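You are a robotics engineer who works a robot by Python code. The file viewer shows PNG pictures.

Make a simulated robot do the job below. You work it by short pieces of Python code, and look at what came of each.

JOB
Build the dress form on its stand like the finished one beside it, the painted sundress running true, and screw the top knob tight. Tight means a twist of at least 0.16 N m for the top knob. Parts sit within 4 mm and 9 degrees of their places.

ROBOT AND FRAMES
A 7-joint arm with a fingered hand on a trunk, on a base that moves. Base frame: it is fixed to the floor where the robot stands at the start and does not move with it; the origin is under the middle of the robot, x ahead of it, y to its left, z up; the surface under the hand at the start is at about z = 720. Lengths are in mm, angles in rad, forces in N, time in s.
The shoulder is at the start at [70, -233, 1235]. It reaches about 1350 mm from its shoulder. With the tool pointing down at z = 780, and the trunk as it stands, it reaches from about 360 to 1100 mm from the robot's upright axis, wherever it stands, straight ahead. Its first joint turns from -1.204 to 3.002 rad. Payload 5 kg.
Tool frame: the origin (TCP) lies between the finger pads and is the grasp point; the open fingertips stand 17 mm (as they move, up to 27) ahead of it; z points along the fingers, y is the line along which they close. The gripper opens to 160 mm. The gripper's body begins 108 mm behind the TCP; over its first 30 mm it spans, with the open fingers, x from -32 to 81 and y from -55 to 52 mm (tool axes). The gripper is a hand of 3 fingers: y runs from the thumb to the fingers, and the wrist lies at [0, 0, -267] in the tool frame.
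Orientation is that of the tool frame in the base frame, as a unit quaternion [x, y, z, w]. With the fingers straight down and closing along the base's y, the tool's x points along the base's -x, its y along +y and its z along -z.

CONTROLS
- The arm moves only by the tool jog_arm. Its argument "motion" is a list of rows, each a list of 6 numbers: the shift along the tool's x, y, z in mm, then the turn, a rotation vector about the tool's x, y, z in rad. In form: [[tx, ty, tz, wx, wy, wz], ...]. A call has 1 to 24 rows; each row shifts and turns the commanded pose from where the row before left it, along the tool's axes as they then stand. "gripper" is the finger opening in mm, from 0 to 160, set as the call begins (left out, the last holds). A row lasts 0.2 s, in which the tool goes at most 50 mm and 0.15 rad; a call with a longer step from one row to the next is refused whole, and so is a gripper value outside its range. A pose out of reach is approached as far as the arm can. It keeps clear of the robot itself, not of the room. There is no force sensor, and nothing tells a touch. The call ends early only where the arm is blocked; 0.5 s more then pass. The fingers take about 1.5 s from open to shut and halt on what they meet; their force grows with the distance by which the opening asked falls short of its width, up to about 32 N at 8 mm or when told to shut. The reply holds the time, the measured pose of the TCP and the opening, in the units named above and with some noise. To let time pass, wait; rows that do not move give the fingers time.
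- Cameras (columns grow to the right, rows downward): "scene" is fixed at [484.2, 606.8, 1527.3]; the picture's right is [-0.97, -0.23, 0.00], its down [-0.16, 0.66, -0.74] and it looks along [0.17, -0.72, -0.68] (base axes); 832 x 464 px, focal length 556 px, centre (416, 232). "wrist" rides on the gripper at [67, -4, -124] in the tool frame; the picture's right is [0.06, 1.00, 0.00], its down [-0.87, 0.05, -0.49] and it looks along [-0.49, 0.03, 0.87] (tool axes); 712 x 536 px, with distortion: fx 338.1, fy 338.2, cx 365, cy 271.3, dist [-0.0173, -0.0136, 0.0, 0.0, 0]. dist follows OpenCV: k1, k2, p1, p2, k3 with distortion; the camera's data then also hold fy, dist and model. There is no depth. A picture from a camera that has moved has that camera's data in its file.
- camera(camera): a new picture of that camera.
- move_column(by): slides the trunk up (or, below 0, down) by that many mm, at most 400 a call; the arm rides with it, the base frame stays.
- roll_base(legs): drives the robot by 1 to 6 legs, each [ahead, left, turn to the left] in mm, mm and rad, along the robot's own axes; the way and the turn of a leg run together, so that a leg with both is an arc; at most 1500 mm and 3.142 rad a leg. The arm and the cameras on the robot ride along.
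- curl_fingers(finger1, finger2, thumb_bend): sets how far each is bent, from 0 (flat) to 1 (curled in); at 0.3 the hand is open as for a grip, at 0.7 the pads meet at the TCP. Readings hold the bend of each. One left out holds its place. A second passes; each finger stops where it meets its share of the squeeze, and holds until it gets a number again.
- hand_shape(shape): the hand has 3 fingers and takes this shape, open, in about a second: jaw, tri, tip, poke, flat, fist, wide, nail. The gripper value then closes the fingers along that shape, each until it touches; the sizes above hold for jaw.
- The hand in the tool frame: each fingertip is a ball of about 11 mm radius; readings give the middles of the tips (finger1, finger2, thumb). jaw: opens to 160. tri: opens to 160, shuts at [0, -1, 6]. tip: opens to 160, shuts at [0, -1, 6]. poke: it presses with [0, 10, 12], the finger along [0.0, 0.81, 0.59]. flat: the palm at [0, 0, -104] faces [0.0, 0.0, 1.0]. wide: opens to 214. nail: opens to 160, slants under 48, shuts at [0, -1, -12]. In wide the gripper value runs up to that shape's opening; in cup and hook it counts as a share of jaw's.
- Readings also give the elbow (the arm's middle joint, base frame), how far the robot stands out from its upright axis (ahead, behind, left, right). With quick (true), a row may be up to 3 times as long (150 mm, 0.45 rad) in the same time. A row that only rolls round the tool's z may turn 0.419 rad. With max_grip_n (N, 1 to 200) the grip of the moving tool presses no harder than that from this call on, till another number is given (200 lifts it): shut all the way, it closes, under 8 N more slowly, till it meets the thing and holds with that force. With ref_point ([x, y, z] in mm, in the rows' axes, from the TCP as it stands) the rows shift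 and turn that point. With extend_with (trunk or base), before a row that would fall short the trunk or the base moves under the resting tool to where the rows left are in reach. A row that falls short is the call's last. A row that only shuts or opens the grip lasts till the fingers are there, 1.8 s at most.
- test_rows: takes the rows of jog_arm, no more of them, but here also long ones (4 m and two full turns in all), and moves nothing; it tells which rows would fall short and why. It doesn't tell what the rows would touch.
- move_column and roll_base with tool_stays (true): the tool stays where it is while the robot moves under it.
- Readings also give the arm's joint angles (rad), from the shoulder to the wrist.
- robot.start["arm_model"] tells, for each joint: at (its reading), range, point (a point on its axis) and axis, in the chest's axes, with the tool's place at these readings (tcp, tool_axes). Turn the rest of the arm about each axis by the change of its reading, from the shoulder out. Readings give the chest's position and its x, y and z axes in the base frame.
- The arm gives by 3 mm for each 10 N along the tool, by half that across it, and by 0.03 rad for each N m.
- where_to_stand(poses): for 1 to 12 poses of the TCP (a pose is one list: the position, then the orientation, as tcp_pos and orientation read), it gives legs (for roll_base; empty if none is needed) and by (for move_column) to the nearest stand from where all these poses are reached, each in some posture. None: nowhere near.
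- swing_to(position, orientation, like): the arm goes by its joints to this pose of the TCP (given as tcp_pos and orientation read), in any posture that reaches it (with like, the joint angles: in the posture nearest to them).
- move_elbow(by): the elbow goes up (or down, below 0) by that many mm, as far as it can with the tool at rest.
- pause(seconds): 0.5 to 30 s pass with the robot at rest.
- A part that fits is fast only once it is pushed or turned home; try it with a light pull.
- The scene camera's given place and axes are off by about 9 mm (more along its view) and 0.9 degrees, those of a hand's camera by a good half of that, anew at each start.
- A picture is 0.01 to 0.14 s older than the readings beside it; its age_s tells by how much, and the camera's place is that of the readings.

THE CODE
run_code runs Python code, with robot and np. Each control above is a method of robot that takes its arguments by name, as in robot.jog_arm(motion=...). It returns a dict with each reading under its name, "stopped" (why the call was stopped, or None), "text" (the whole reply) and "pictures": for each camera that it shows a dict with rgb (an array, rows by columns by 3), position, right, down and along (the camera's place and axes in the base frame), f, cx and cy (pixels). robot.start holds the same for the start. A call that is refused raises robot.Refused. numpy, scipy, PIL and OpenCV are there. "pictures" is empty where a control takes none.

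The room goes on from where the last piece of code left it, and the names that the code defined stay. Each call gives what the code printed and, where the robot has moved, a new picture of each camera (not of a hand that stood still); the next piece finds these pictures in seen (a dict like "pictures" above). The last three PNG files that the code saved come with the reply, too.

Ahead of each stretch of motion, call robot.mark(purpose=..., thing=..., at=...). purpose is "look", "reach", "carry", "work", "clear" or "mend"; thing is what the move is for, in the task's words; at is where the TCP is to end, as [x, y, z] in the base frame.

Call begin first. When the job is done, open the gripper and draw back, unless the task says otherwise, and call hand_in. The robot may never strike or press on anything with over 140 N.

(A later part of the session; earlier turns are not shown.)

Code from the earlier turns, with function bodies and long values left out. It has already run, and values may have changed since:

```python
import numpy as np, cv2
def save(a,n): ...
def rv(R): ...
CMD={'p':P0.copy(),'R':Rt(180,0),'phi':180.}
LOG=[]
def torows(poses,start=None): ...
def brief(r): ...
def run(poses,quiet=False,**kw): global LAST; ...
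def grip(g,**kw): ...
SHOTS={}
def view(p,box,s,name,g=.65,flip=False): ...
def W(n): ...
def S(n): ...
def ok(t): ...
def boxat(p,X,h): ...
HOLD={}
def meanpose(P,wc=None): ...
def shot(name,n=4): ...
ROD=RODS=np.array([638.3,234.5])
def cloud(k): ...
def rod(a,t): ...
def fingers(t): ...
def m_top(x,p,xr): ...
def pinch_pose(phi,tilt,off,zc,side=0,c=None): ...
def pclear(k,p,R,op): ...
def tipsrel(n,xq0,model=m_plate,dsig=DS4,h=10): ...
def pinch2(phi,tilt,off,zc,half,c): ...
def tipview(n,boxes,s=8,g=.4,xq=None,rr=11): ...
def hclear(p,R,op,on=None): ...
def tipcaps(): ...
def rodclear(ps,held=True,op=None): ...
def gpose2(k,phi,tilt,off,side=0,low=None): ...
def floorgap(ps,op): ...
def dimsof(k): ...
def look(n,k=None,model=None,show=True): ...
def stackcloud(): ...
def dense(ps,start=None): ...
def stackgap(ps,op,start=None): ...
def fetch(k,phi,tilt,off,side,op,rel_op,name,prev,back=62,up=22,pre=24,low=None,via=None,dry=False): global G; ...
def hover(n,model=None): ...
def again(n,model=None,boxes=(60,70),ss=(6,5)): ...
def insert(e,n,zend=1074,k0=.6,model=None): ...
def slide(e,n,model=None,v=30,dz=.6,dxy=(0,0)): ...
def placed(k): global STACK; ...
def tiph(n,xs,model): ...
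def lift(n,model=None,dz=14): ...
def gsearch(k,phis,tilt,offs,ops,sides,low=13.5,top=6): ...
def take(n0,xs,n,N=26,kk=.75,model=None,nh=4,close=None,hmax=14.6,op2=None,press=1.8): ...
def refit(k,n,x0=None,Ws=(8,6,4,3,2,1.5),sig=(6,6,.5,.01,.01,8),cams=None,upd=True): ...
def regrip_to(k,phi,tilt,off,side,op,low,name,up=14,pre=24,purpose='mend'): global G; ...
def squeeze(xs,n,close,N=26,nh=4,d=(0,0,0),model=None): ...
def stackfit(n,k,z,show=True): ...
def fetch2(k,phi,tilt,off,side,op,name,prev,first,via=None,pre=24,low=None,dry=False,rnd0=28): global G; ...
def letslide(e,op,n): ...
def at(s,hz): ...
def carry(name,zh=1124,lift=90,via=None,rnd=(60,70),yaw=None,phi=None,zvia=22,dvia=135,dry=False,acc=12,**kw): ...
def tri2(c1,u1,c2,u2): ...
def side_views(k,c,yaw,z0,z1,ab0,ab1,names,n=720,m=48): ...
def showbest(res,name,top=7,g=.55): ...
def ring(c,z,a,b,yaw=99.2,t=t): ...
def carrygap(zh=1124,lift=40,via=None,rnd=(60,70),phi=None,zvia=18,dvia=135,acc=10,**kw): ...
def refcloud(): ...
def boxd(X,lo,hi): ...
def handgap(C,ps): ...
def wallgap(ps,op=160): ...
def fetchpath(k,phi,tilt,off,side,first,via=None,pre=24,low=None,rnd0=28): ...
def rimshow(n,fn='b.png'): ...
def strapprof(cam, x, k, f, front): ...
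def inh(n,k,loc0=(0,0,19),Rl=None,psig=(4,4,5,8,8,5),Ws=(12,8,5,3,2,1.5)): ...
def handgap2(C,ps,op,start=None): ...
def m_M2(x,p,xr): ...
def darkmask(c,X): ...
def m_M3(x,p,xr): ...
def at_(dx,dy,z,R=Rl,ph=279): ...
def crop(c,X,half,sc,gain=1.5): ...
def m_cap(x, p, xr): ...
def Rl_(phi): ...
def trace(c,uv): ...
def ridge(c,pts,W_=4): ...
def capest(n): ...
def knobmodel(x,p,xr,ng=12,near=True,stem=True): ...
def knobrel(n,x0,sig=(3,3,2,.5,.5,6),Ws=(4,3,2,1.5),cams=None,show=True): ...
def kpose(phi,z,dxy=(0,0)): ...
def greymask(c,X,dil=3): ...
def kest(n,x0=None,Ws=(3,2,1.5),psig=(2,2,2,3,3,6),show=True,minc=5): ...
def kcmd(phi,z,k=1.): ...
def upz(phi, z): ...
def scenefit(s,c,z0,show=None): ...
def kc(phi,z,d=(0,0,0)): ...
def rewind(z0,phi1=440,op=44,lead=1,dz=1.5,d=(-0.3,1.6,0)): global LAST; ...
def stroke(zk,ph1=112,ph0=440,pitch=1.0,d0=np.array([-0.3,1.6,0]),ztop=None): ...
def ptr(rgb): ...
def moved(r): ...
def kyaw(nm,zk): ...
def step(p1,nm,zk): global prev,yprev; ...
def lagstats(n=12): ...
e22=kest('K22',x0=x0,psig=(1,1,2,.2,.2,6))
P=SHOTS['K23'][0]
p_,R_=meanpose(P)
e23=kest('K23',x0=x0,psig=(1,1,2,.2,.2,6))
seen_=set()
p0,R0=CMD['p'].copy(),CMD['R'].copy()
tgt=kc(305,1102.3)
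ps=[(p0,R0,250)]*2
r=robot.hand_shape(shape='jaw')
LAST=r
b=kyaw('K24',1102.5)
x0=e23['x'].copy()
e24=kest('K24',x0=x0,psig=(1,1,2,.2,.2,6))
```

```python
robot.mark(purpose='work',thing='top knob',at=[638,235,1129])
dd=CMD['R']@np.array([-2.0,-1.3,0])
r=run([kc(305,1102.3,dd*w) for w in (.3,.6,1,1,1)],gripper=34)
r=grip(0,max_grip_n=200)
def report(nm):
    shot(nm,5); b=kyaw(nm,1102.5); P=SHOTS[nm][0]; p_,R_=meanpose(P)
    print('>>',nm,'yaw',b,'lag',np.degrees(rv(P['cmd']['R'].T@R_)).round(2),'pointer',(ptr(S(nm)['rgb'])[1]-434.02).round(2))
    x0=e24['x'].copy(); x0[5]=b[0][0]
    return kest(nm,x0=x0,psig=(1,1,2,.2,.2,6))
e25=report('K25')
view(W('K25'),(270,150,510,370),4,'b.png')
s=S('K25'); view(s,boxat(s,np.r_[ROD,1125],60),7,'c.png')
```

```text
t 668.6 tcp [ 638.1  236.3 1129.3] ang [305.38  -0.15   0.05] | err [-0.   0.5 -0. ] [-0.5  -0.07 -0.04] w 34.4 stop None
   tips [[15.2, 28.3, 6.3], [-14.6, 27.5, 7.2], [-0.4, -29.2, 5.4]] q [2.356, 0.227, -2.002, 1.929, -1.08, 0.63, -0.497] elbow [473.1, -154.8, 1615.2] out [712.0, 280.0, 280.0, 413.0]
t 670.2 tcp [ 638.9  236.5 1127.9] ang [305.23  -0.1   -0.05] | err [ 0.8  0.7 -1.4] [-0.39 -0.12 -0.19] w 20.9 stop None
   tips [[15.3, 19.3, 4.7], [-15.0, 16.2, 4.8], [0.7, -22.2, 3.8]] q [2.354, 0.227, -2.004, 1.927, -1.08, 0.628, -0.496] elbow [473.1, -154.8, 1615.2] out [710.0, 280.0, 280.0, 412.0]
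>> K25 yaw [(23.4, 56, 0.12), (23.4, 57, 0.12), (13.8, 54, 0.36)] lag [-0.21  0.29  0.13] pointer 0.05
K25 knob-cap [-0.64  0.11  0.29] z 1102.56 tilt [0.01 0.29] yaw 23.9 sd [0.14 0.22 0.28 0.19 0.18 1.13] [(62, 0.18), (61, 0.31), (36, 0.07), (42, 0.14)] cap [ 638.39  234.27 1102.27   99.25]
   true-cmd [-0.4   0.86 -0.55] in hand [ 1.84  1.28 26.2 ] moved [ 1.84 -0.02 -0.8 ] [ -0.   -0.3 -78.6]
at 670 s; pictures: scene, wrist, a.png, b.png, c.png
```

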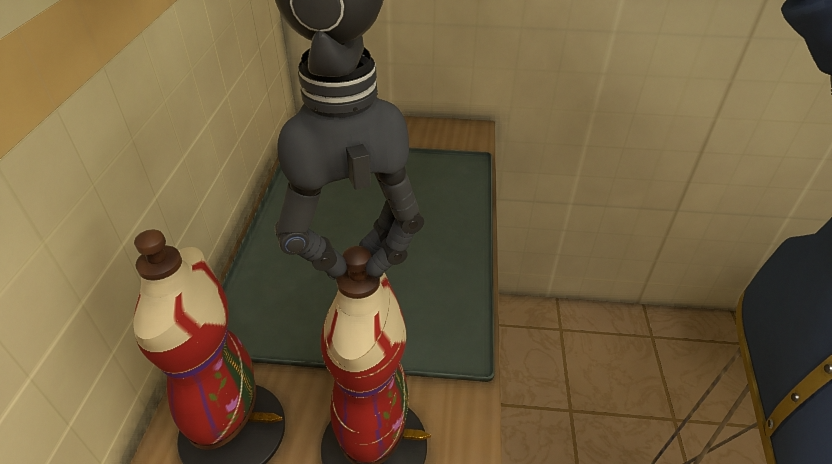

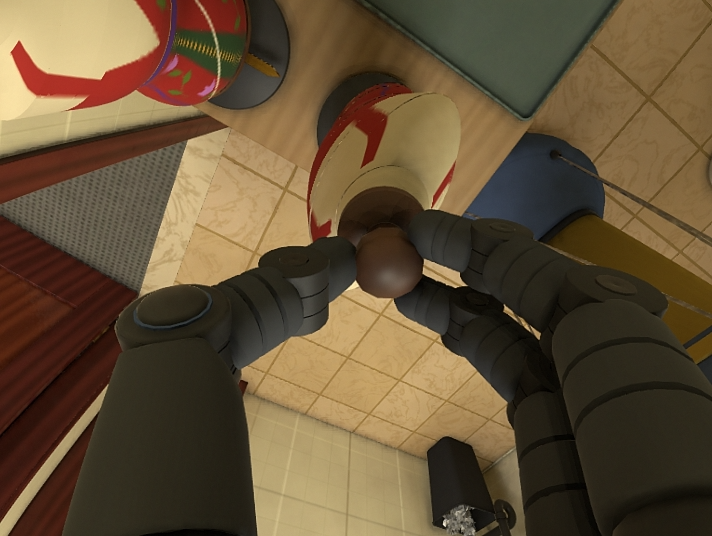

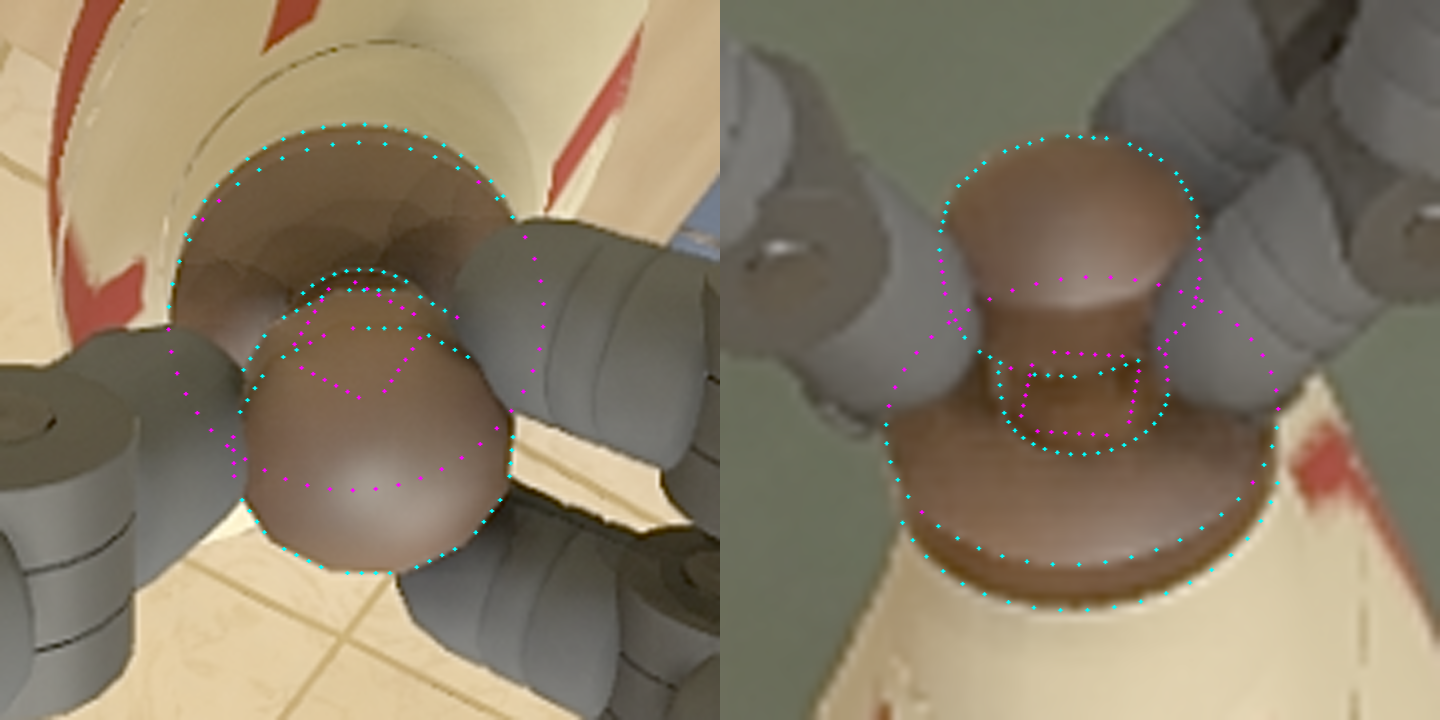

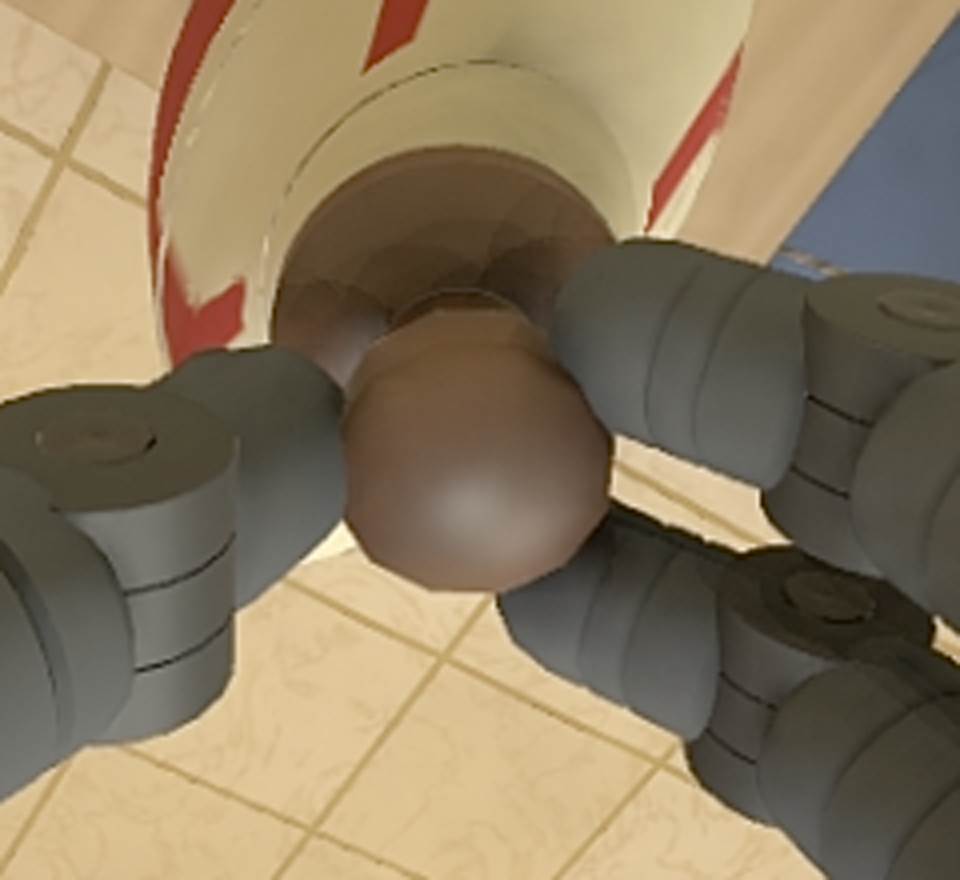

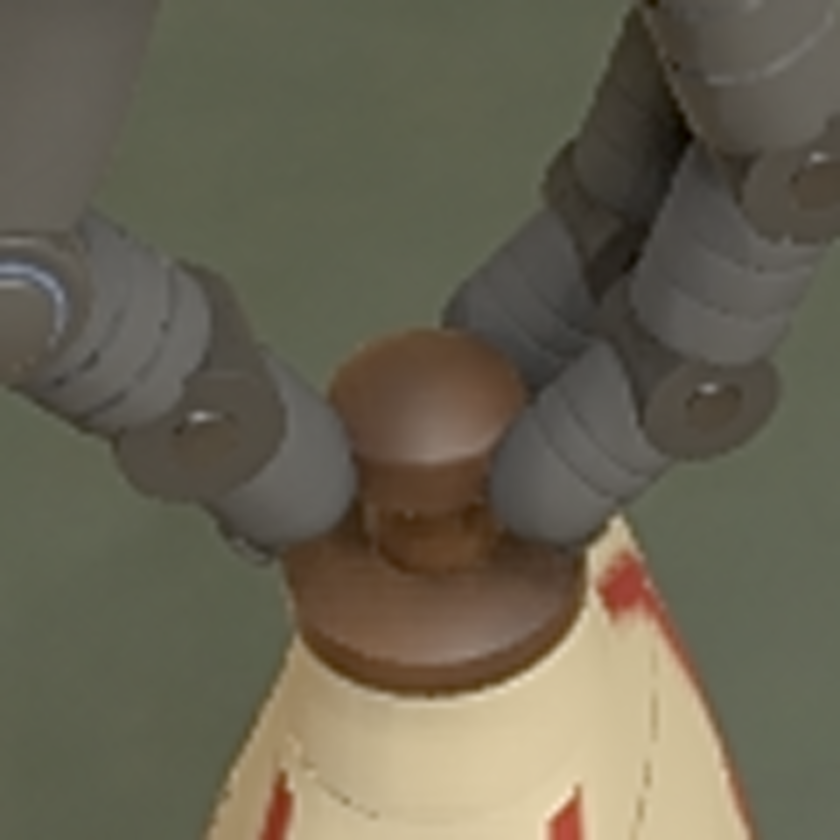

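```python
r=run([kc(a,1102.3,dd) for a in (301,297,293)])
e26=report('K26')
view(W('K26'),(270,150,510,370),4,'b.png')
```

```text
t 671.2 tcp [ 639.5  235.2 1129.5] ang [293.67   0.03   0.16] | err [ 1.3 -0.3  0.2] [-0.38  0.14  0.25] w 20.6 stop None
   tips [[14.2, 17.8, 5.1], [-15.5, 16.6, 6.2], [-0.2, -21.3, 3.7]] q [2.344, 0.23, -1.991, 1.923, -1.098, 0.628, -0.3] elbow [476.9, -157.3, 1612.3] out [716.0, 280.0, 280.0, 414.0]
>> K26 yaw [(22.7, 49, 0.1), (22.6, 49, 0.1), (22.8, 49, 0.12)] lag [-0.28  0.19 -0.15] pointer 0.05
K26 knob-cap [-0.63  0.3   0.35] z 1102.6 tilt [0.13 0.27] yaw 22.2 sd [0.15 0.22 0.28 0.18 0.19 1.12] [(56, 0.16), (56, 0.18), (36, 0.07), (41, 0.17)] cap [ 638.46  234.28 1102.25   99.09]
   true-cmd [ 0.68  0.04 -0.07] in hand [ 0.49  1.3  26.65] moved [ 0.49 -0.   -0.35] [  0.2  -0.1 -88.6]
at 671 s; pictures: scene, wrist, a.png, b.png
```

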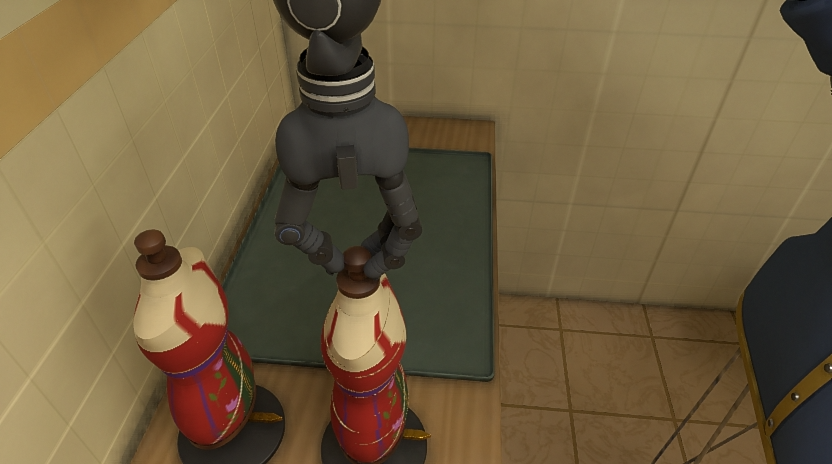

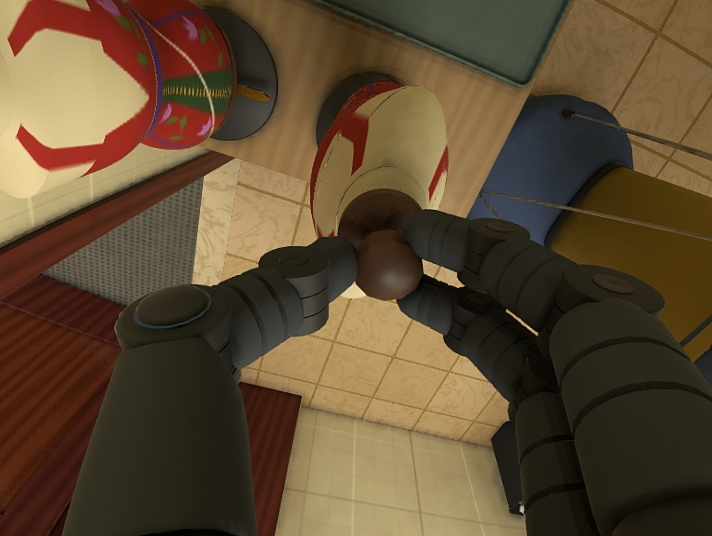

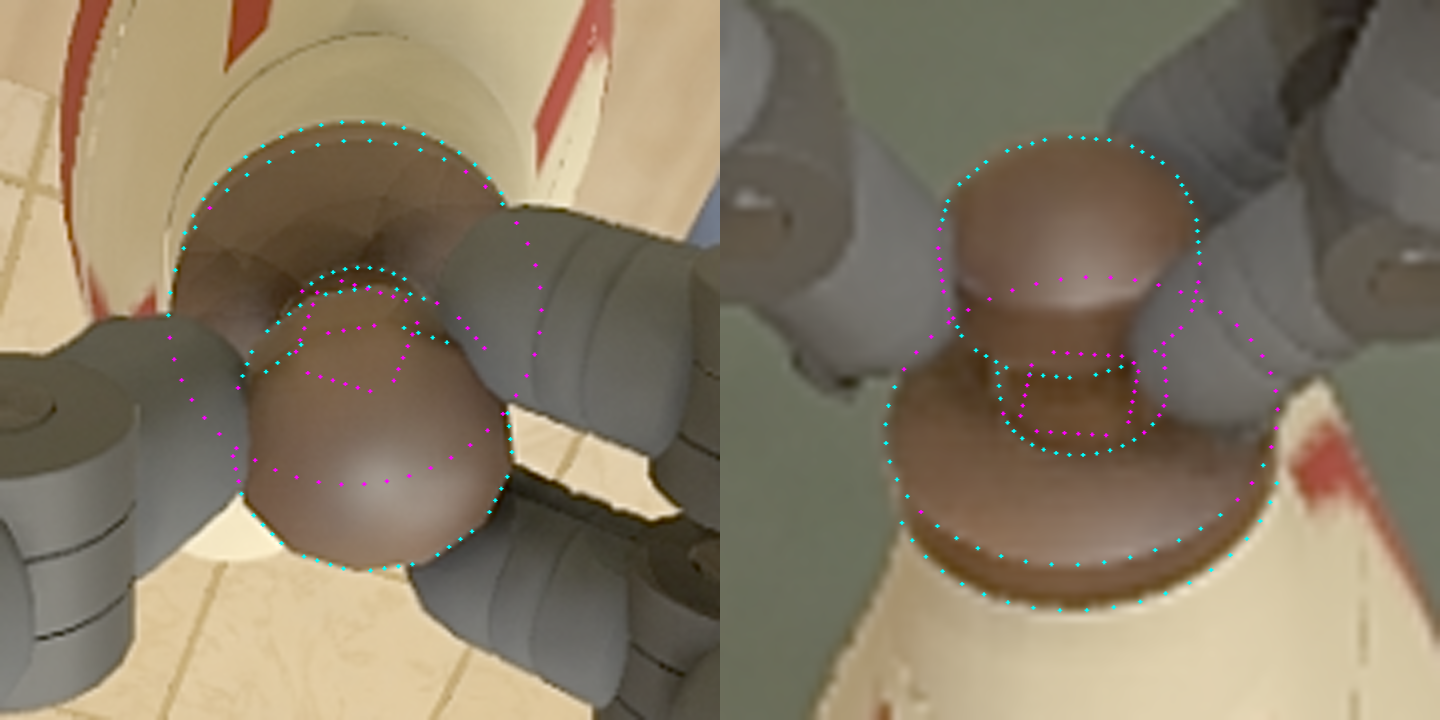

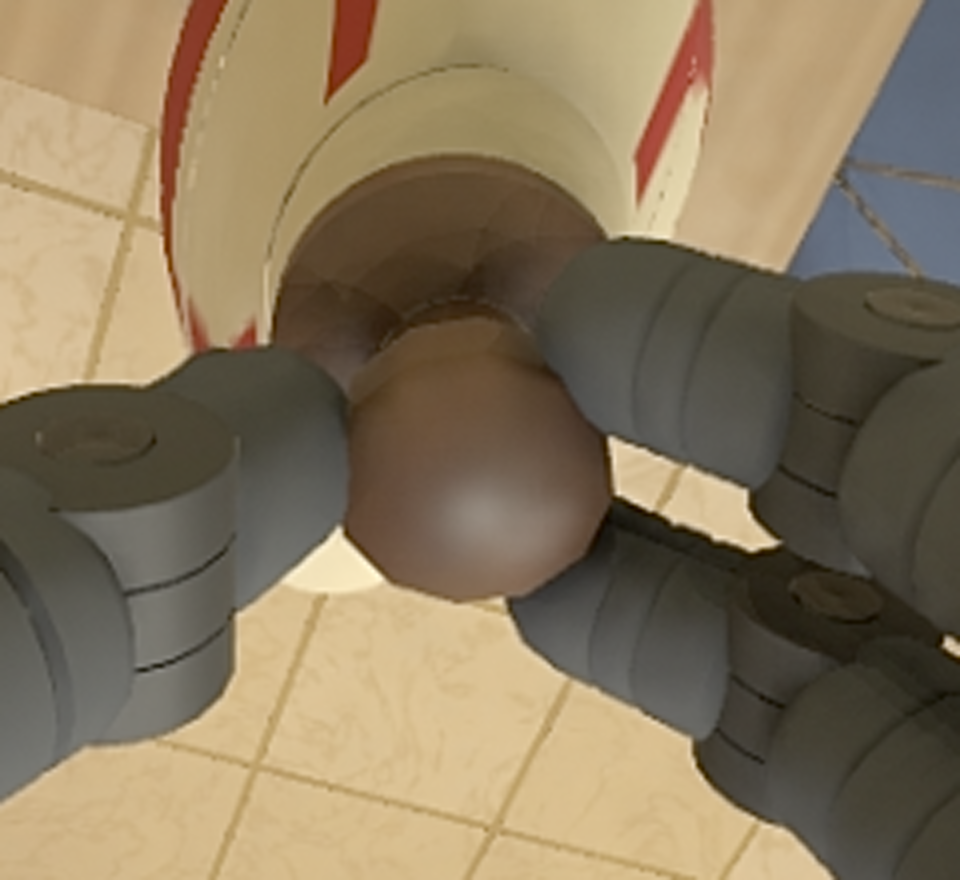

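```python
ps=[]
for a in (287,281,275,269):
    q=kc(a,1102.3); w=(293-a)/24; ps.append((q[0]+dd*(1-w)+q[1]@np.array([-2.4,-1.0,0])*w,q[1],a))
r=run(ps)
e27=report('K27')
view(W('K27'),(270,150,510,370),4,'b.png')
```

```text
t 672.4 tcp [ 639.7  233.5 1130.4] ang [270.    -0.16   0.16] | err [ 0.2 -1.5  1.1] [-0.5   0.14  0.58] w 20.4 stop None
   tips [[15.0, 15.5, 5.5], [-15.0, 19.8, 6.3], [-0.2, -21.3, 3.7]] q [2.307, 0.246, -1.944, 1.918, -1.159, 0.609, 0.093] elbow [490.0, -163.7, 1598.6] out [716.0, 280.0, 280.0, 421.0]
>> K27 yaw [(22.5, 46, 0.12), (21.8, 47, 0.14), (22.1, 48, 0.14)] lag [-0.22  0.37 -0.5 ] pointer 0.78
K27 knob-cap [-0.47  0.4   0.32] z 1102.47 tilt [0.07 0.23] yaw 20.8 sd [0.15 0.22 0.28 0.18 0.19 1.22] [(58, 0.2), (61, 0.19), (32, 0.06), (44, 0.18)] cap [ 637.78  234.55 1102.15  100.46]
   true-cmd [-0.4  -1.7   0.12] in hand [-1.68  1.63 26.97] moved [-1.68  0.33 -0.03] [   0.2   -0.1 -110.9]
at 672 s; pictures: scene, wrist, a.png, b.png
```

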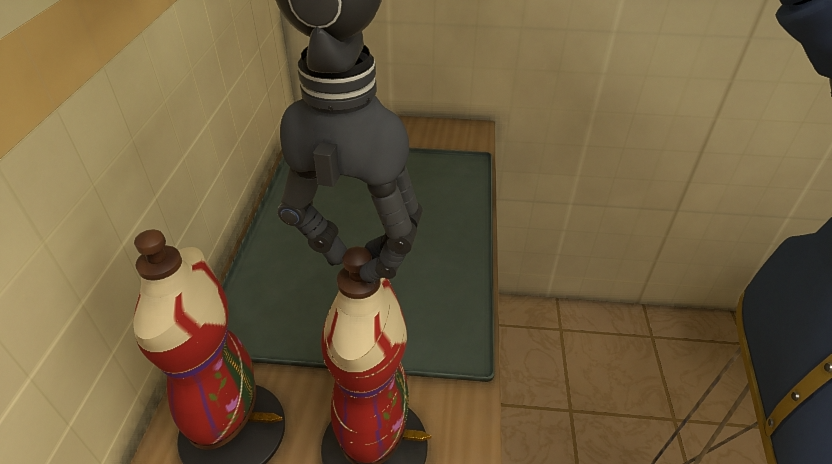

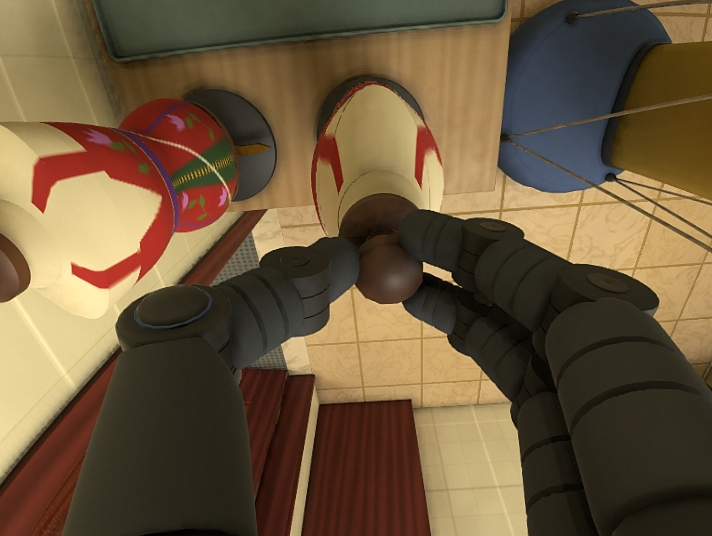

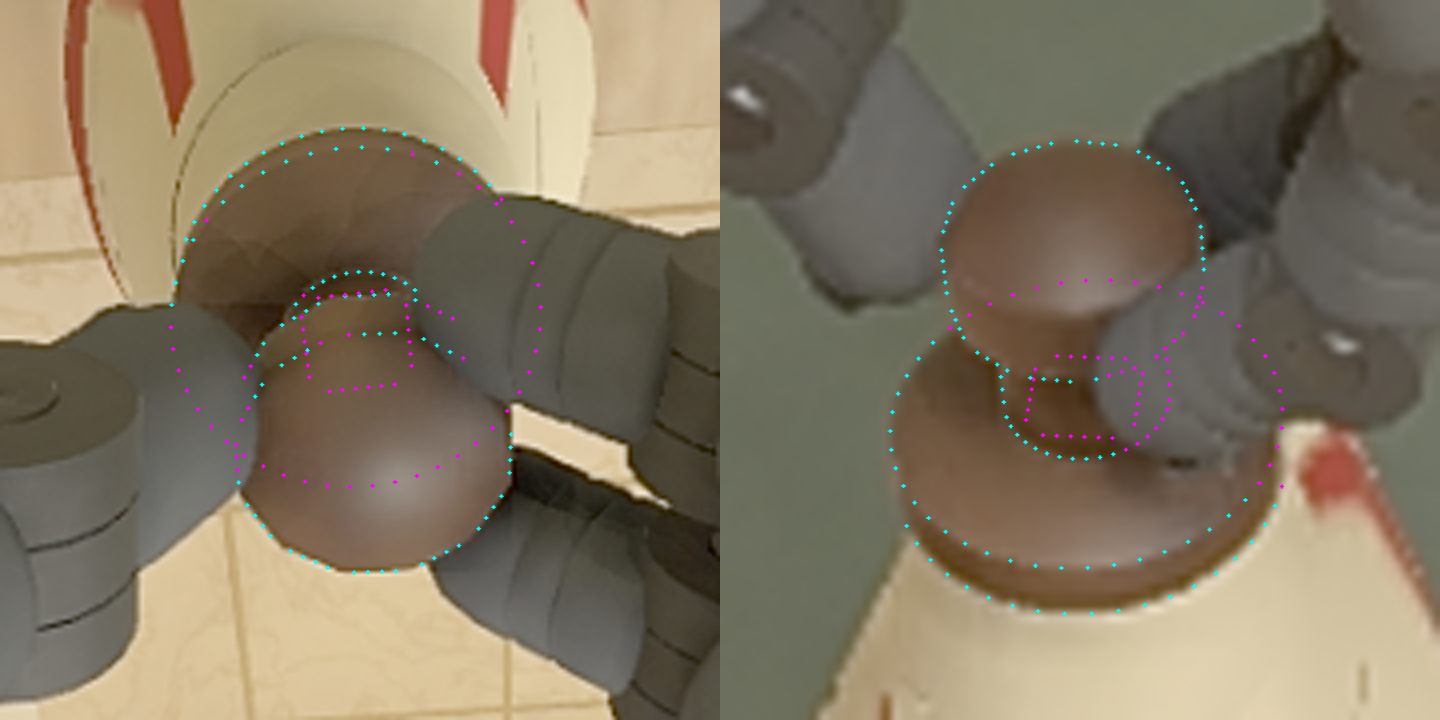

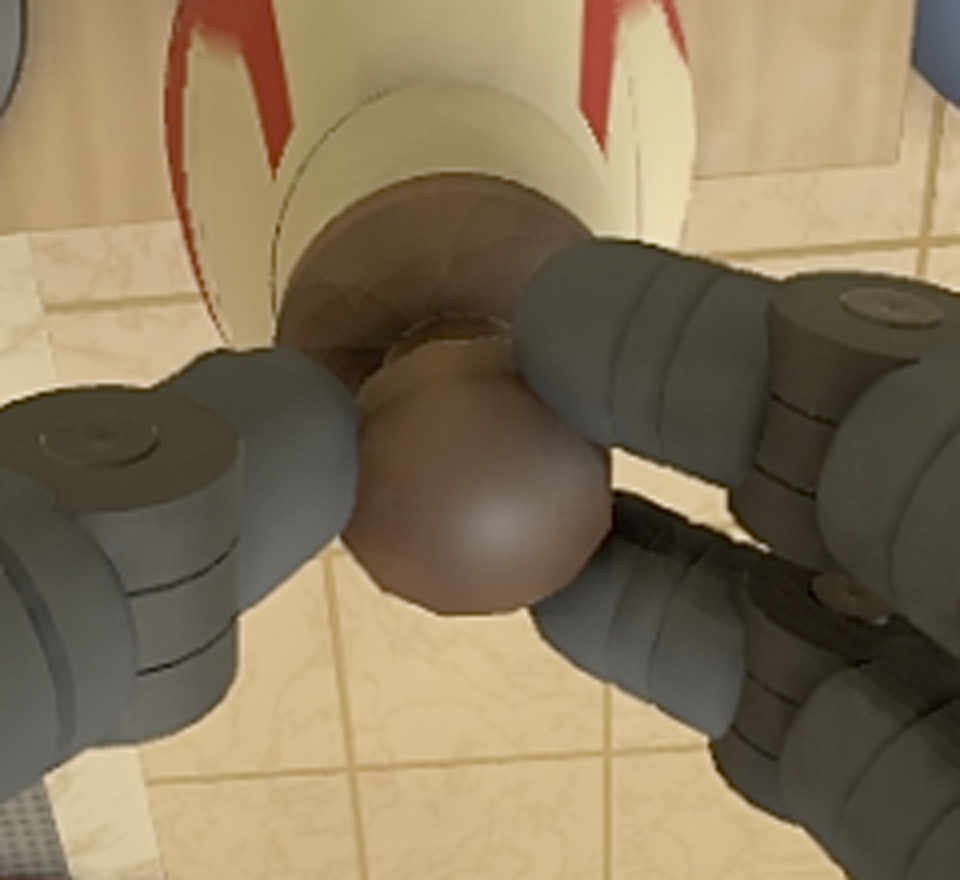

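```python
p0,R0,f0=CMD['p'].copy(),CMD['R'].copy(),CMD['phi']
end=p0+np.array([-25,-95,125.])
robot.mark(purpose='clear',thing='top knob',at=[round(float(v)) for v in end])
ps=[(p0,R0,f0)]*2+[(p0+np.array(d,float),R0,f0) for d in ([0,0,6],[0,0,22],[0,0,48],[-3,-12,78],[-11,-40,103],[-20,-74,119],[-25,-95,125])]
t=robot.test_rows(motion=torows(ps)); print(t['text'][:200])
if ok(t):
    r=run(ps,gripper=90)
    shot('F',6)
    s=S('F'); a=scenefit(s,ROD,1102.3); b=scenefit(s,(858,261),1102); print(ptr(s['rgb']))
    view(s,(110,215,450,464),4,'a.png'); save(W('F')['rgb'],'b.png')
```

```text
every row is in reach
fingertips at the last pose, as now bent (base frame): [[599.0, 127.0, 1251.0], [594.0, 157.0, 1249.0], [635.0, 142.0, 1252.0]]
t 676.5 tcp [ 612.8  140.9 1256.5] ang [269.51   0.     0.  ] | err [-1.7  0.9  2.2] [-0.34 -0.02  0.09] w 89.7 stop None
   tips [[15.2, 54.7, 6.2], [-15.1, 55.4, 6.7], [-0.3, -57.3, 4.8]] q [2.541, 0.382, -2.002, 1.953, -1.21, 0.81, -0.038] elbow [385.2, -240.0, 1665.6] out [706.0, 280.0, 280.0, 503.0]
[ 637.71  234.66 1102.25] 71 0.23 knob [ 637.71  234.66 1101.6     0.     -0.    168.64] 74 0.36 gap -0.65
[ 857.96  261.   1102.25] 74 0.21 knob [ 857.96  261.   1101.61    0.      0.    158.84] 69 0.16 gap -0.64
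[420.313 434.841]
at 677 s; pictures: scene, wrist, a.png, b.png
```

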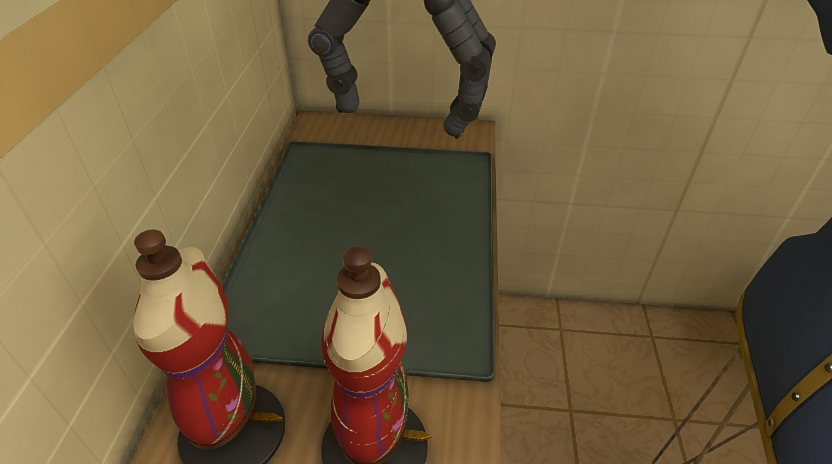

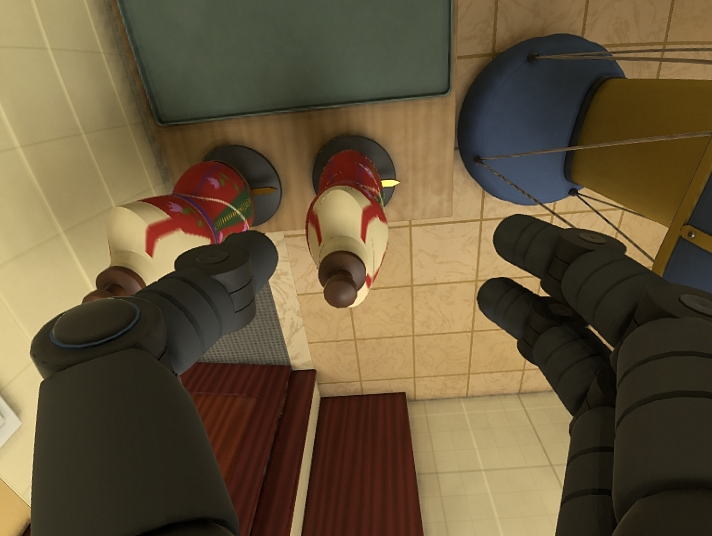

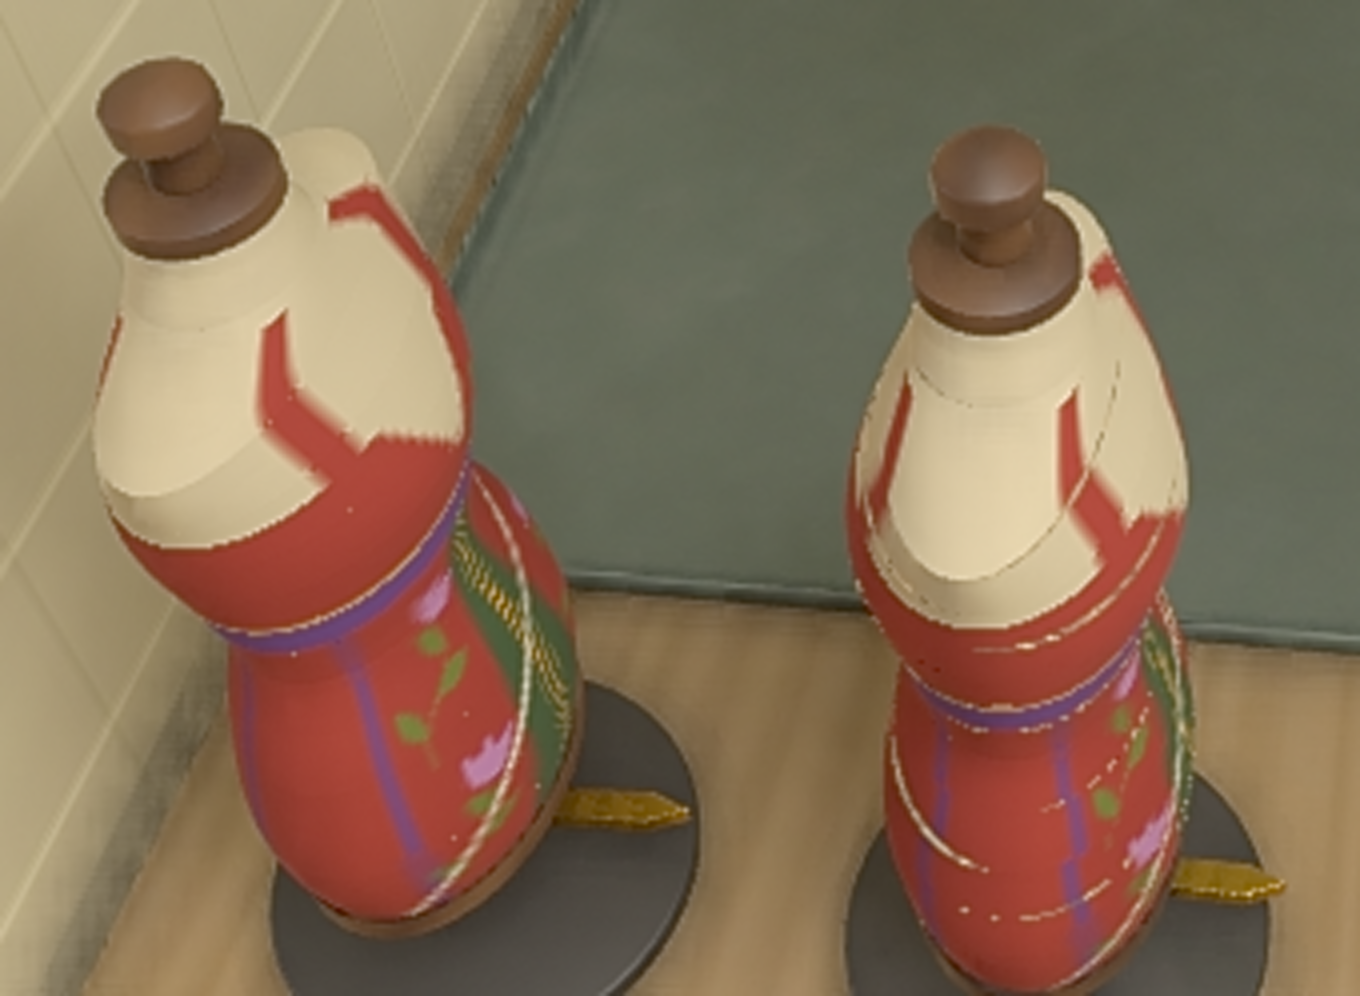

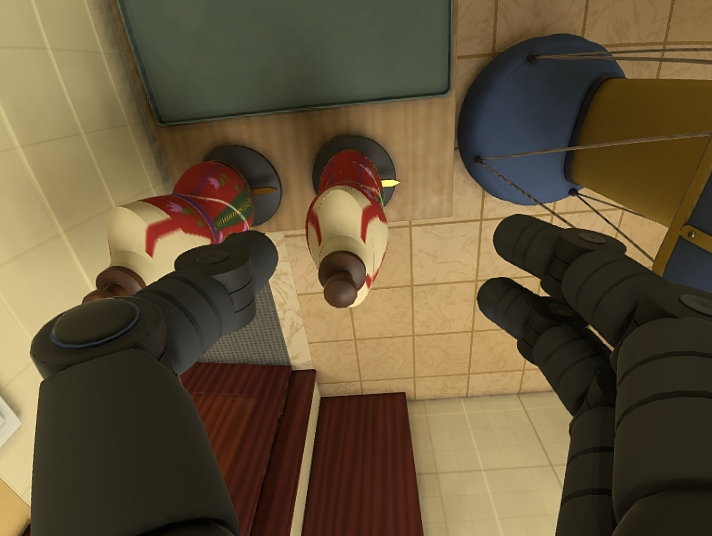

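```python
A=view(S('K9'),(315,240,440,464),5,None); B=view(S('F'),(315,240,440,464),5,None)
save(np.ascontiguousarray(np.hstack([A,B])),'a.png')
s0=robot.start['pictures']['scene']['rgb']; s1=np.asarray(S('F')['rgb']).astype(np.uint8)
save(np.ascontiguousarray(np.vstack([s0,s1])),'b.png')
view(W('F'),(150,120,430,320),4,'c.png')
```

```text
at 677 s; pictures: a.png, b.png, c.png
```

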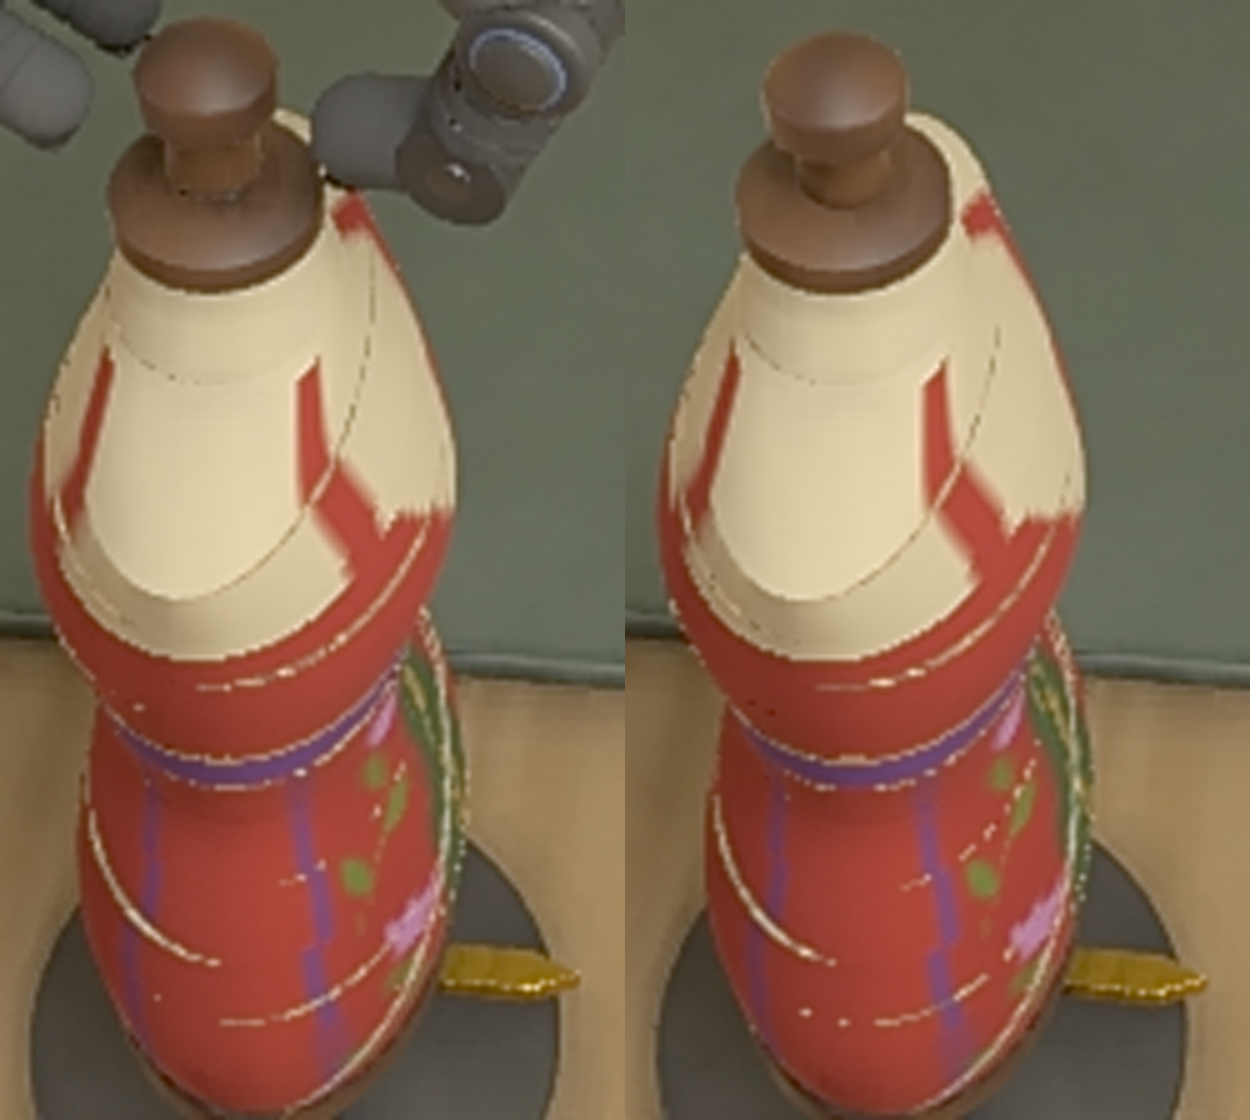

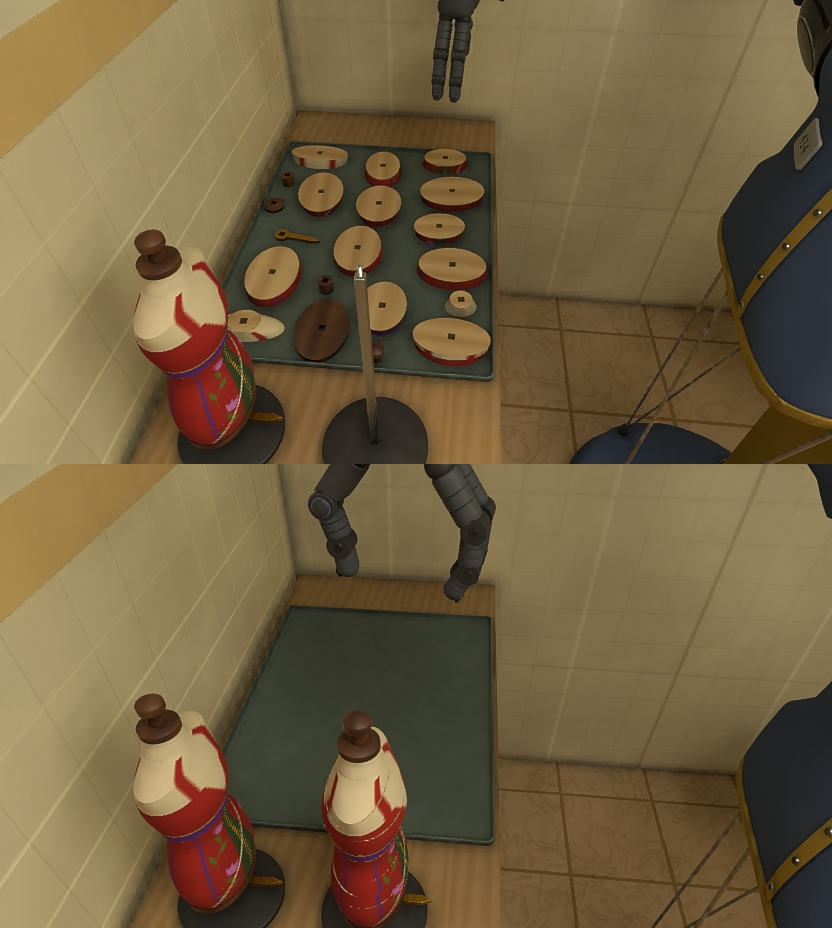

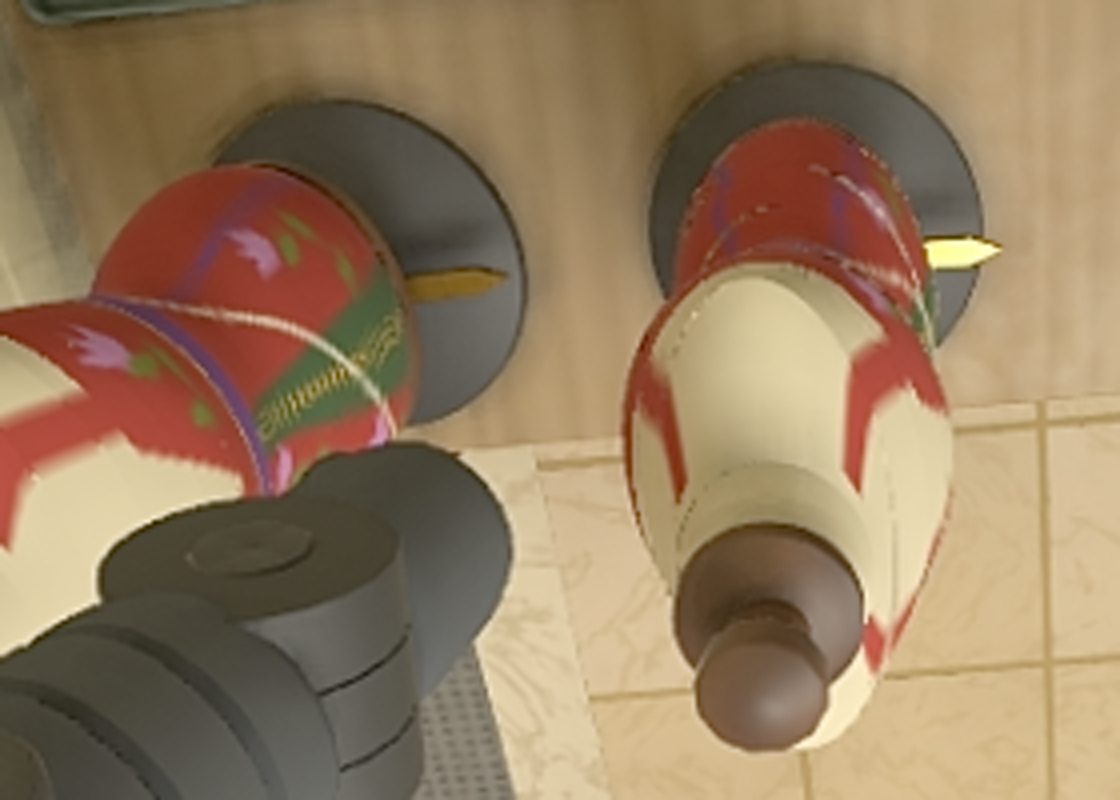

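Request:
hand_in()

```text
Handed in.
```

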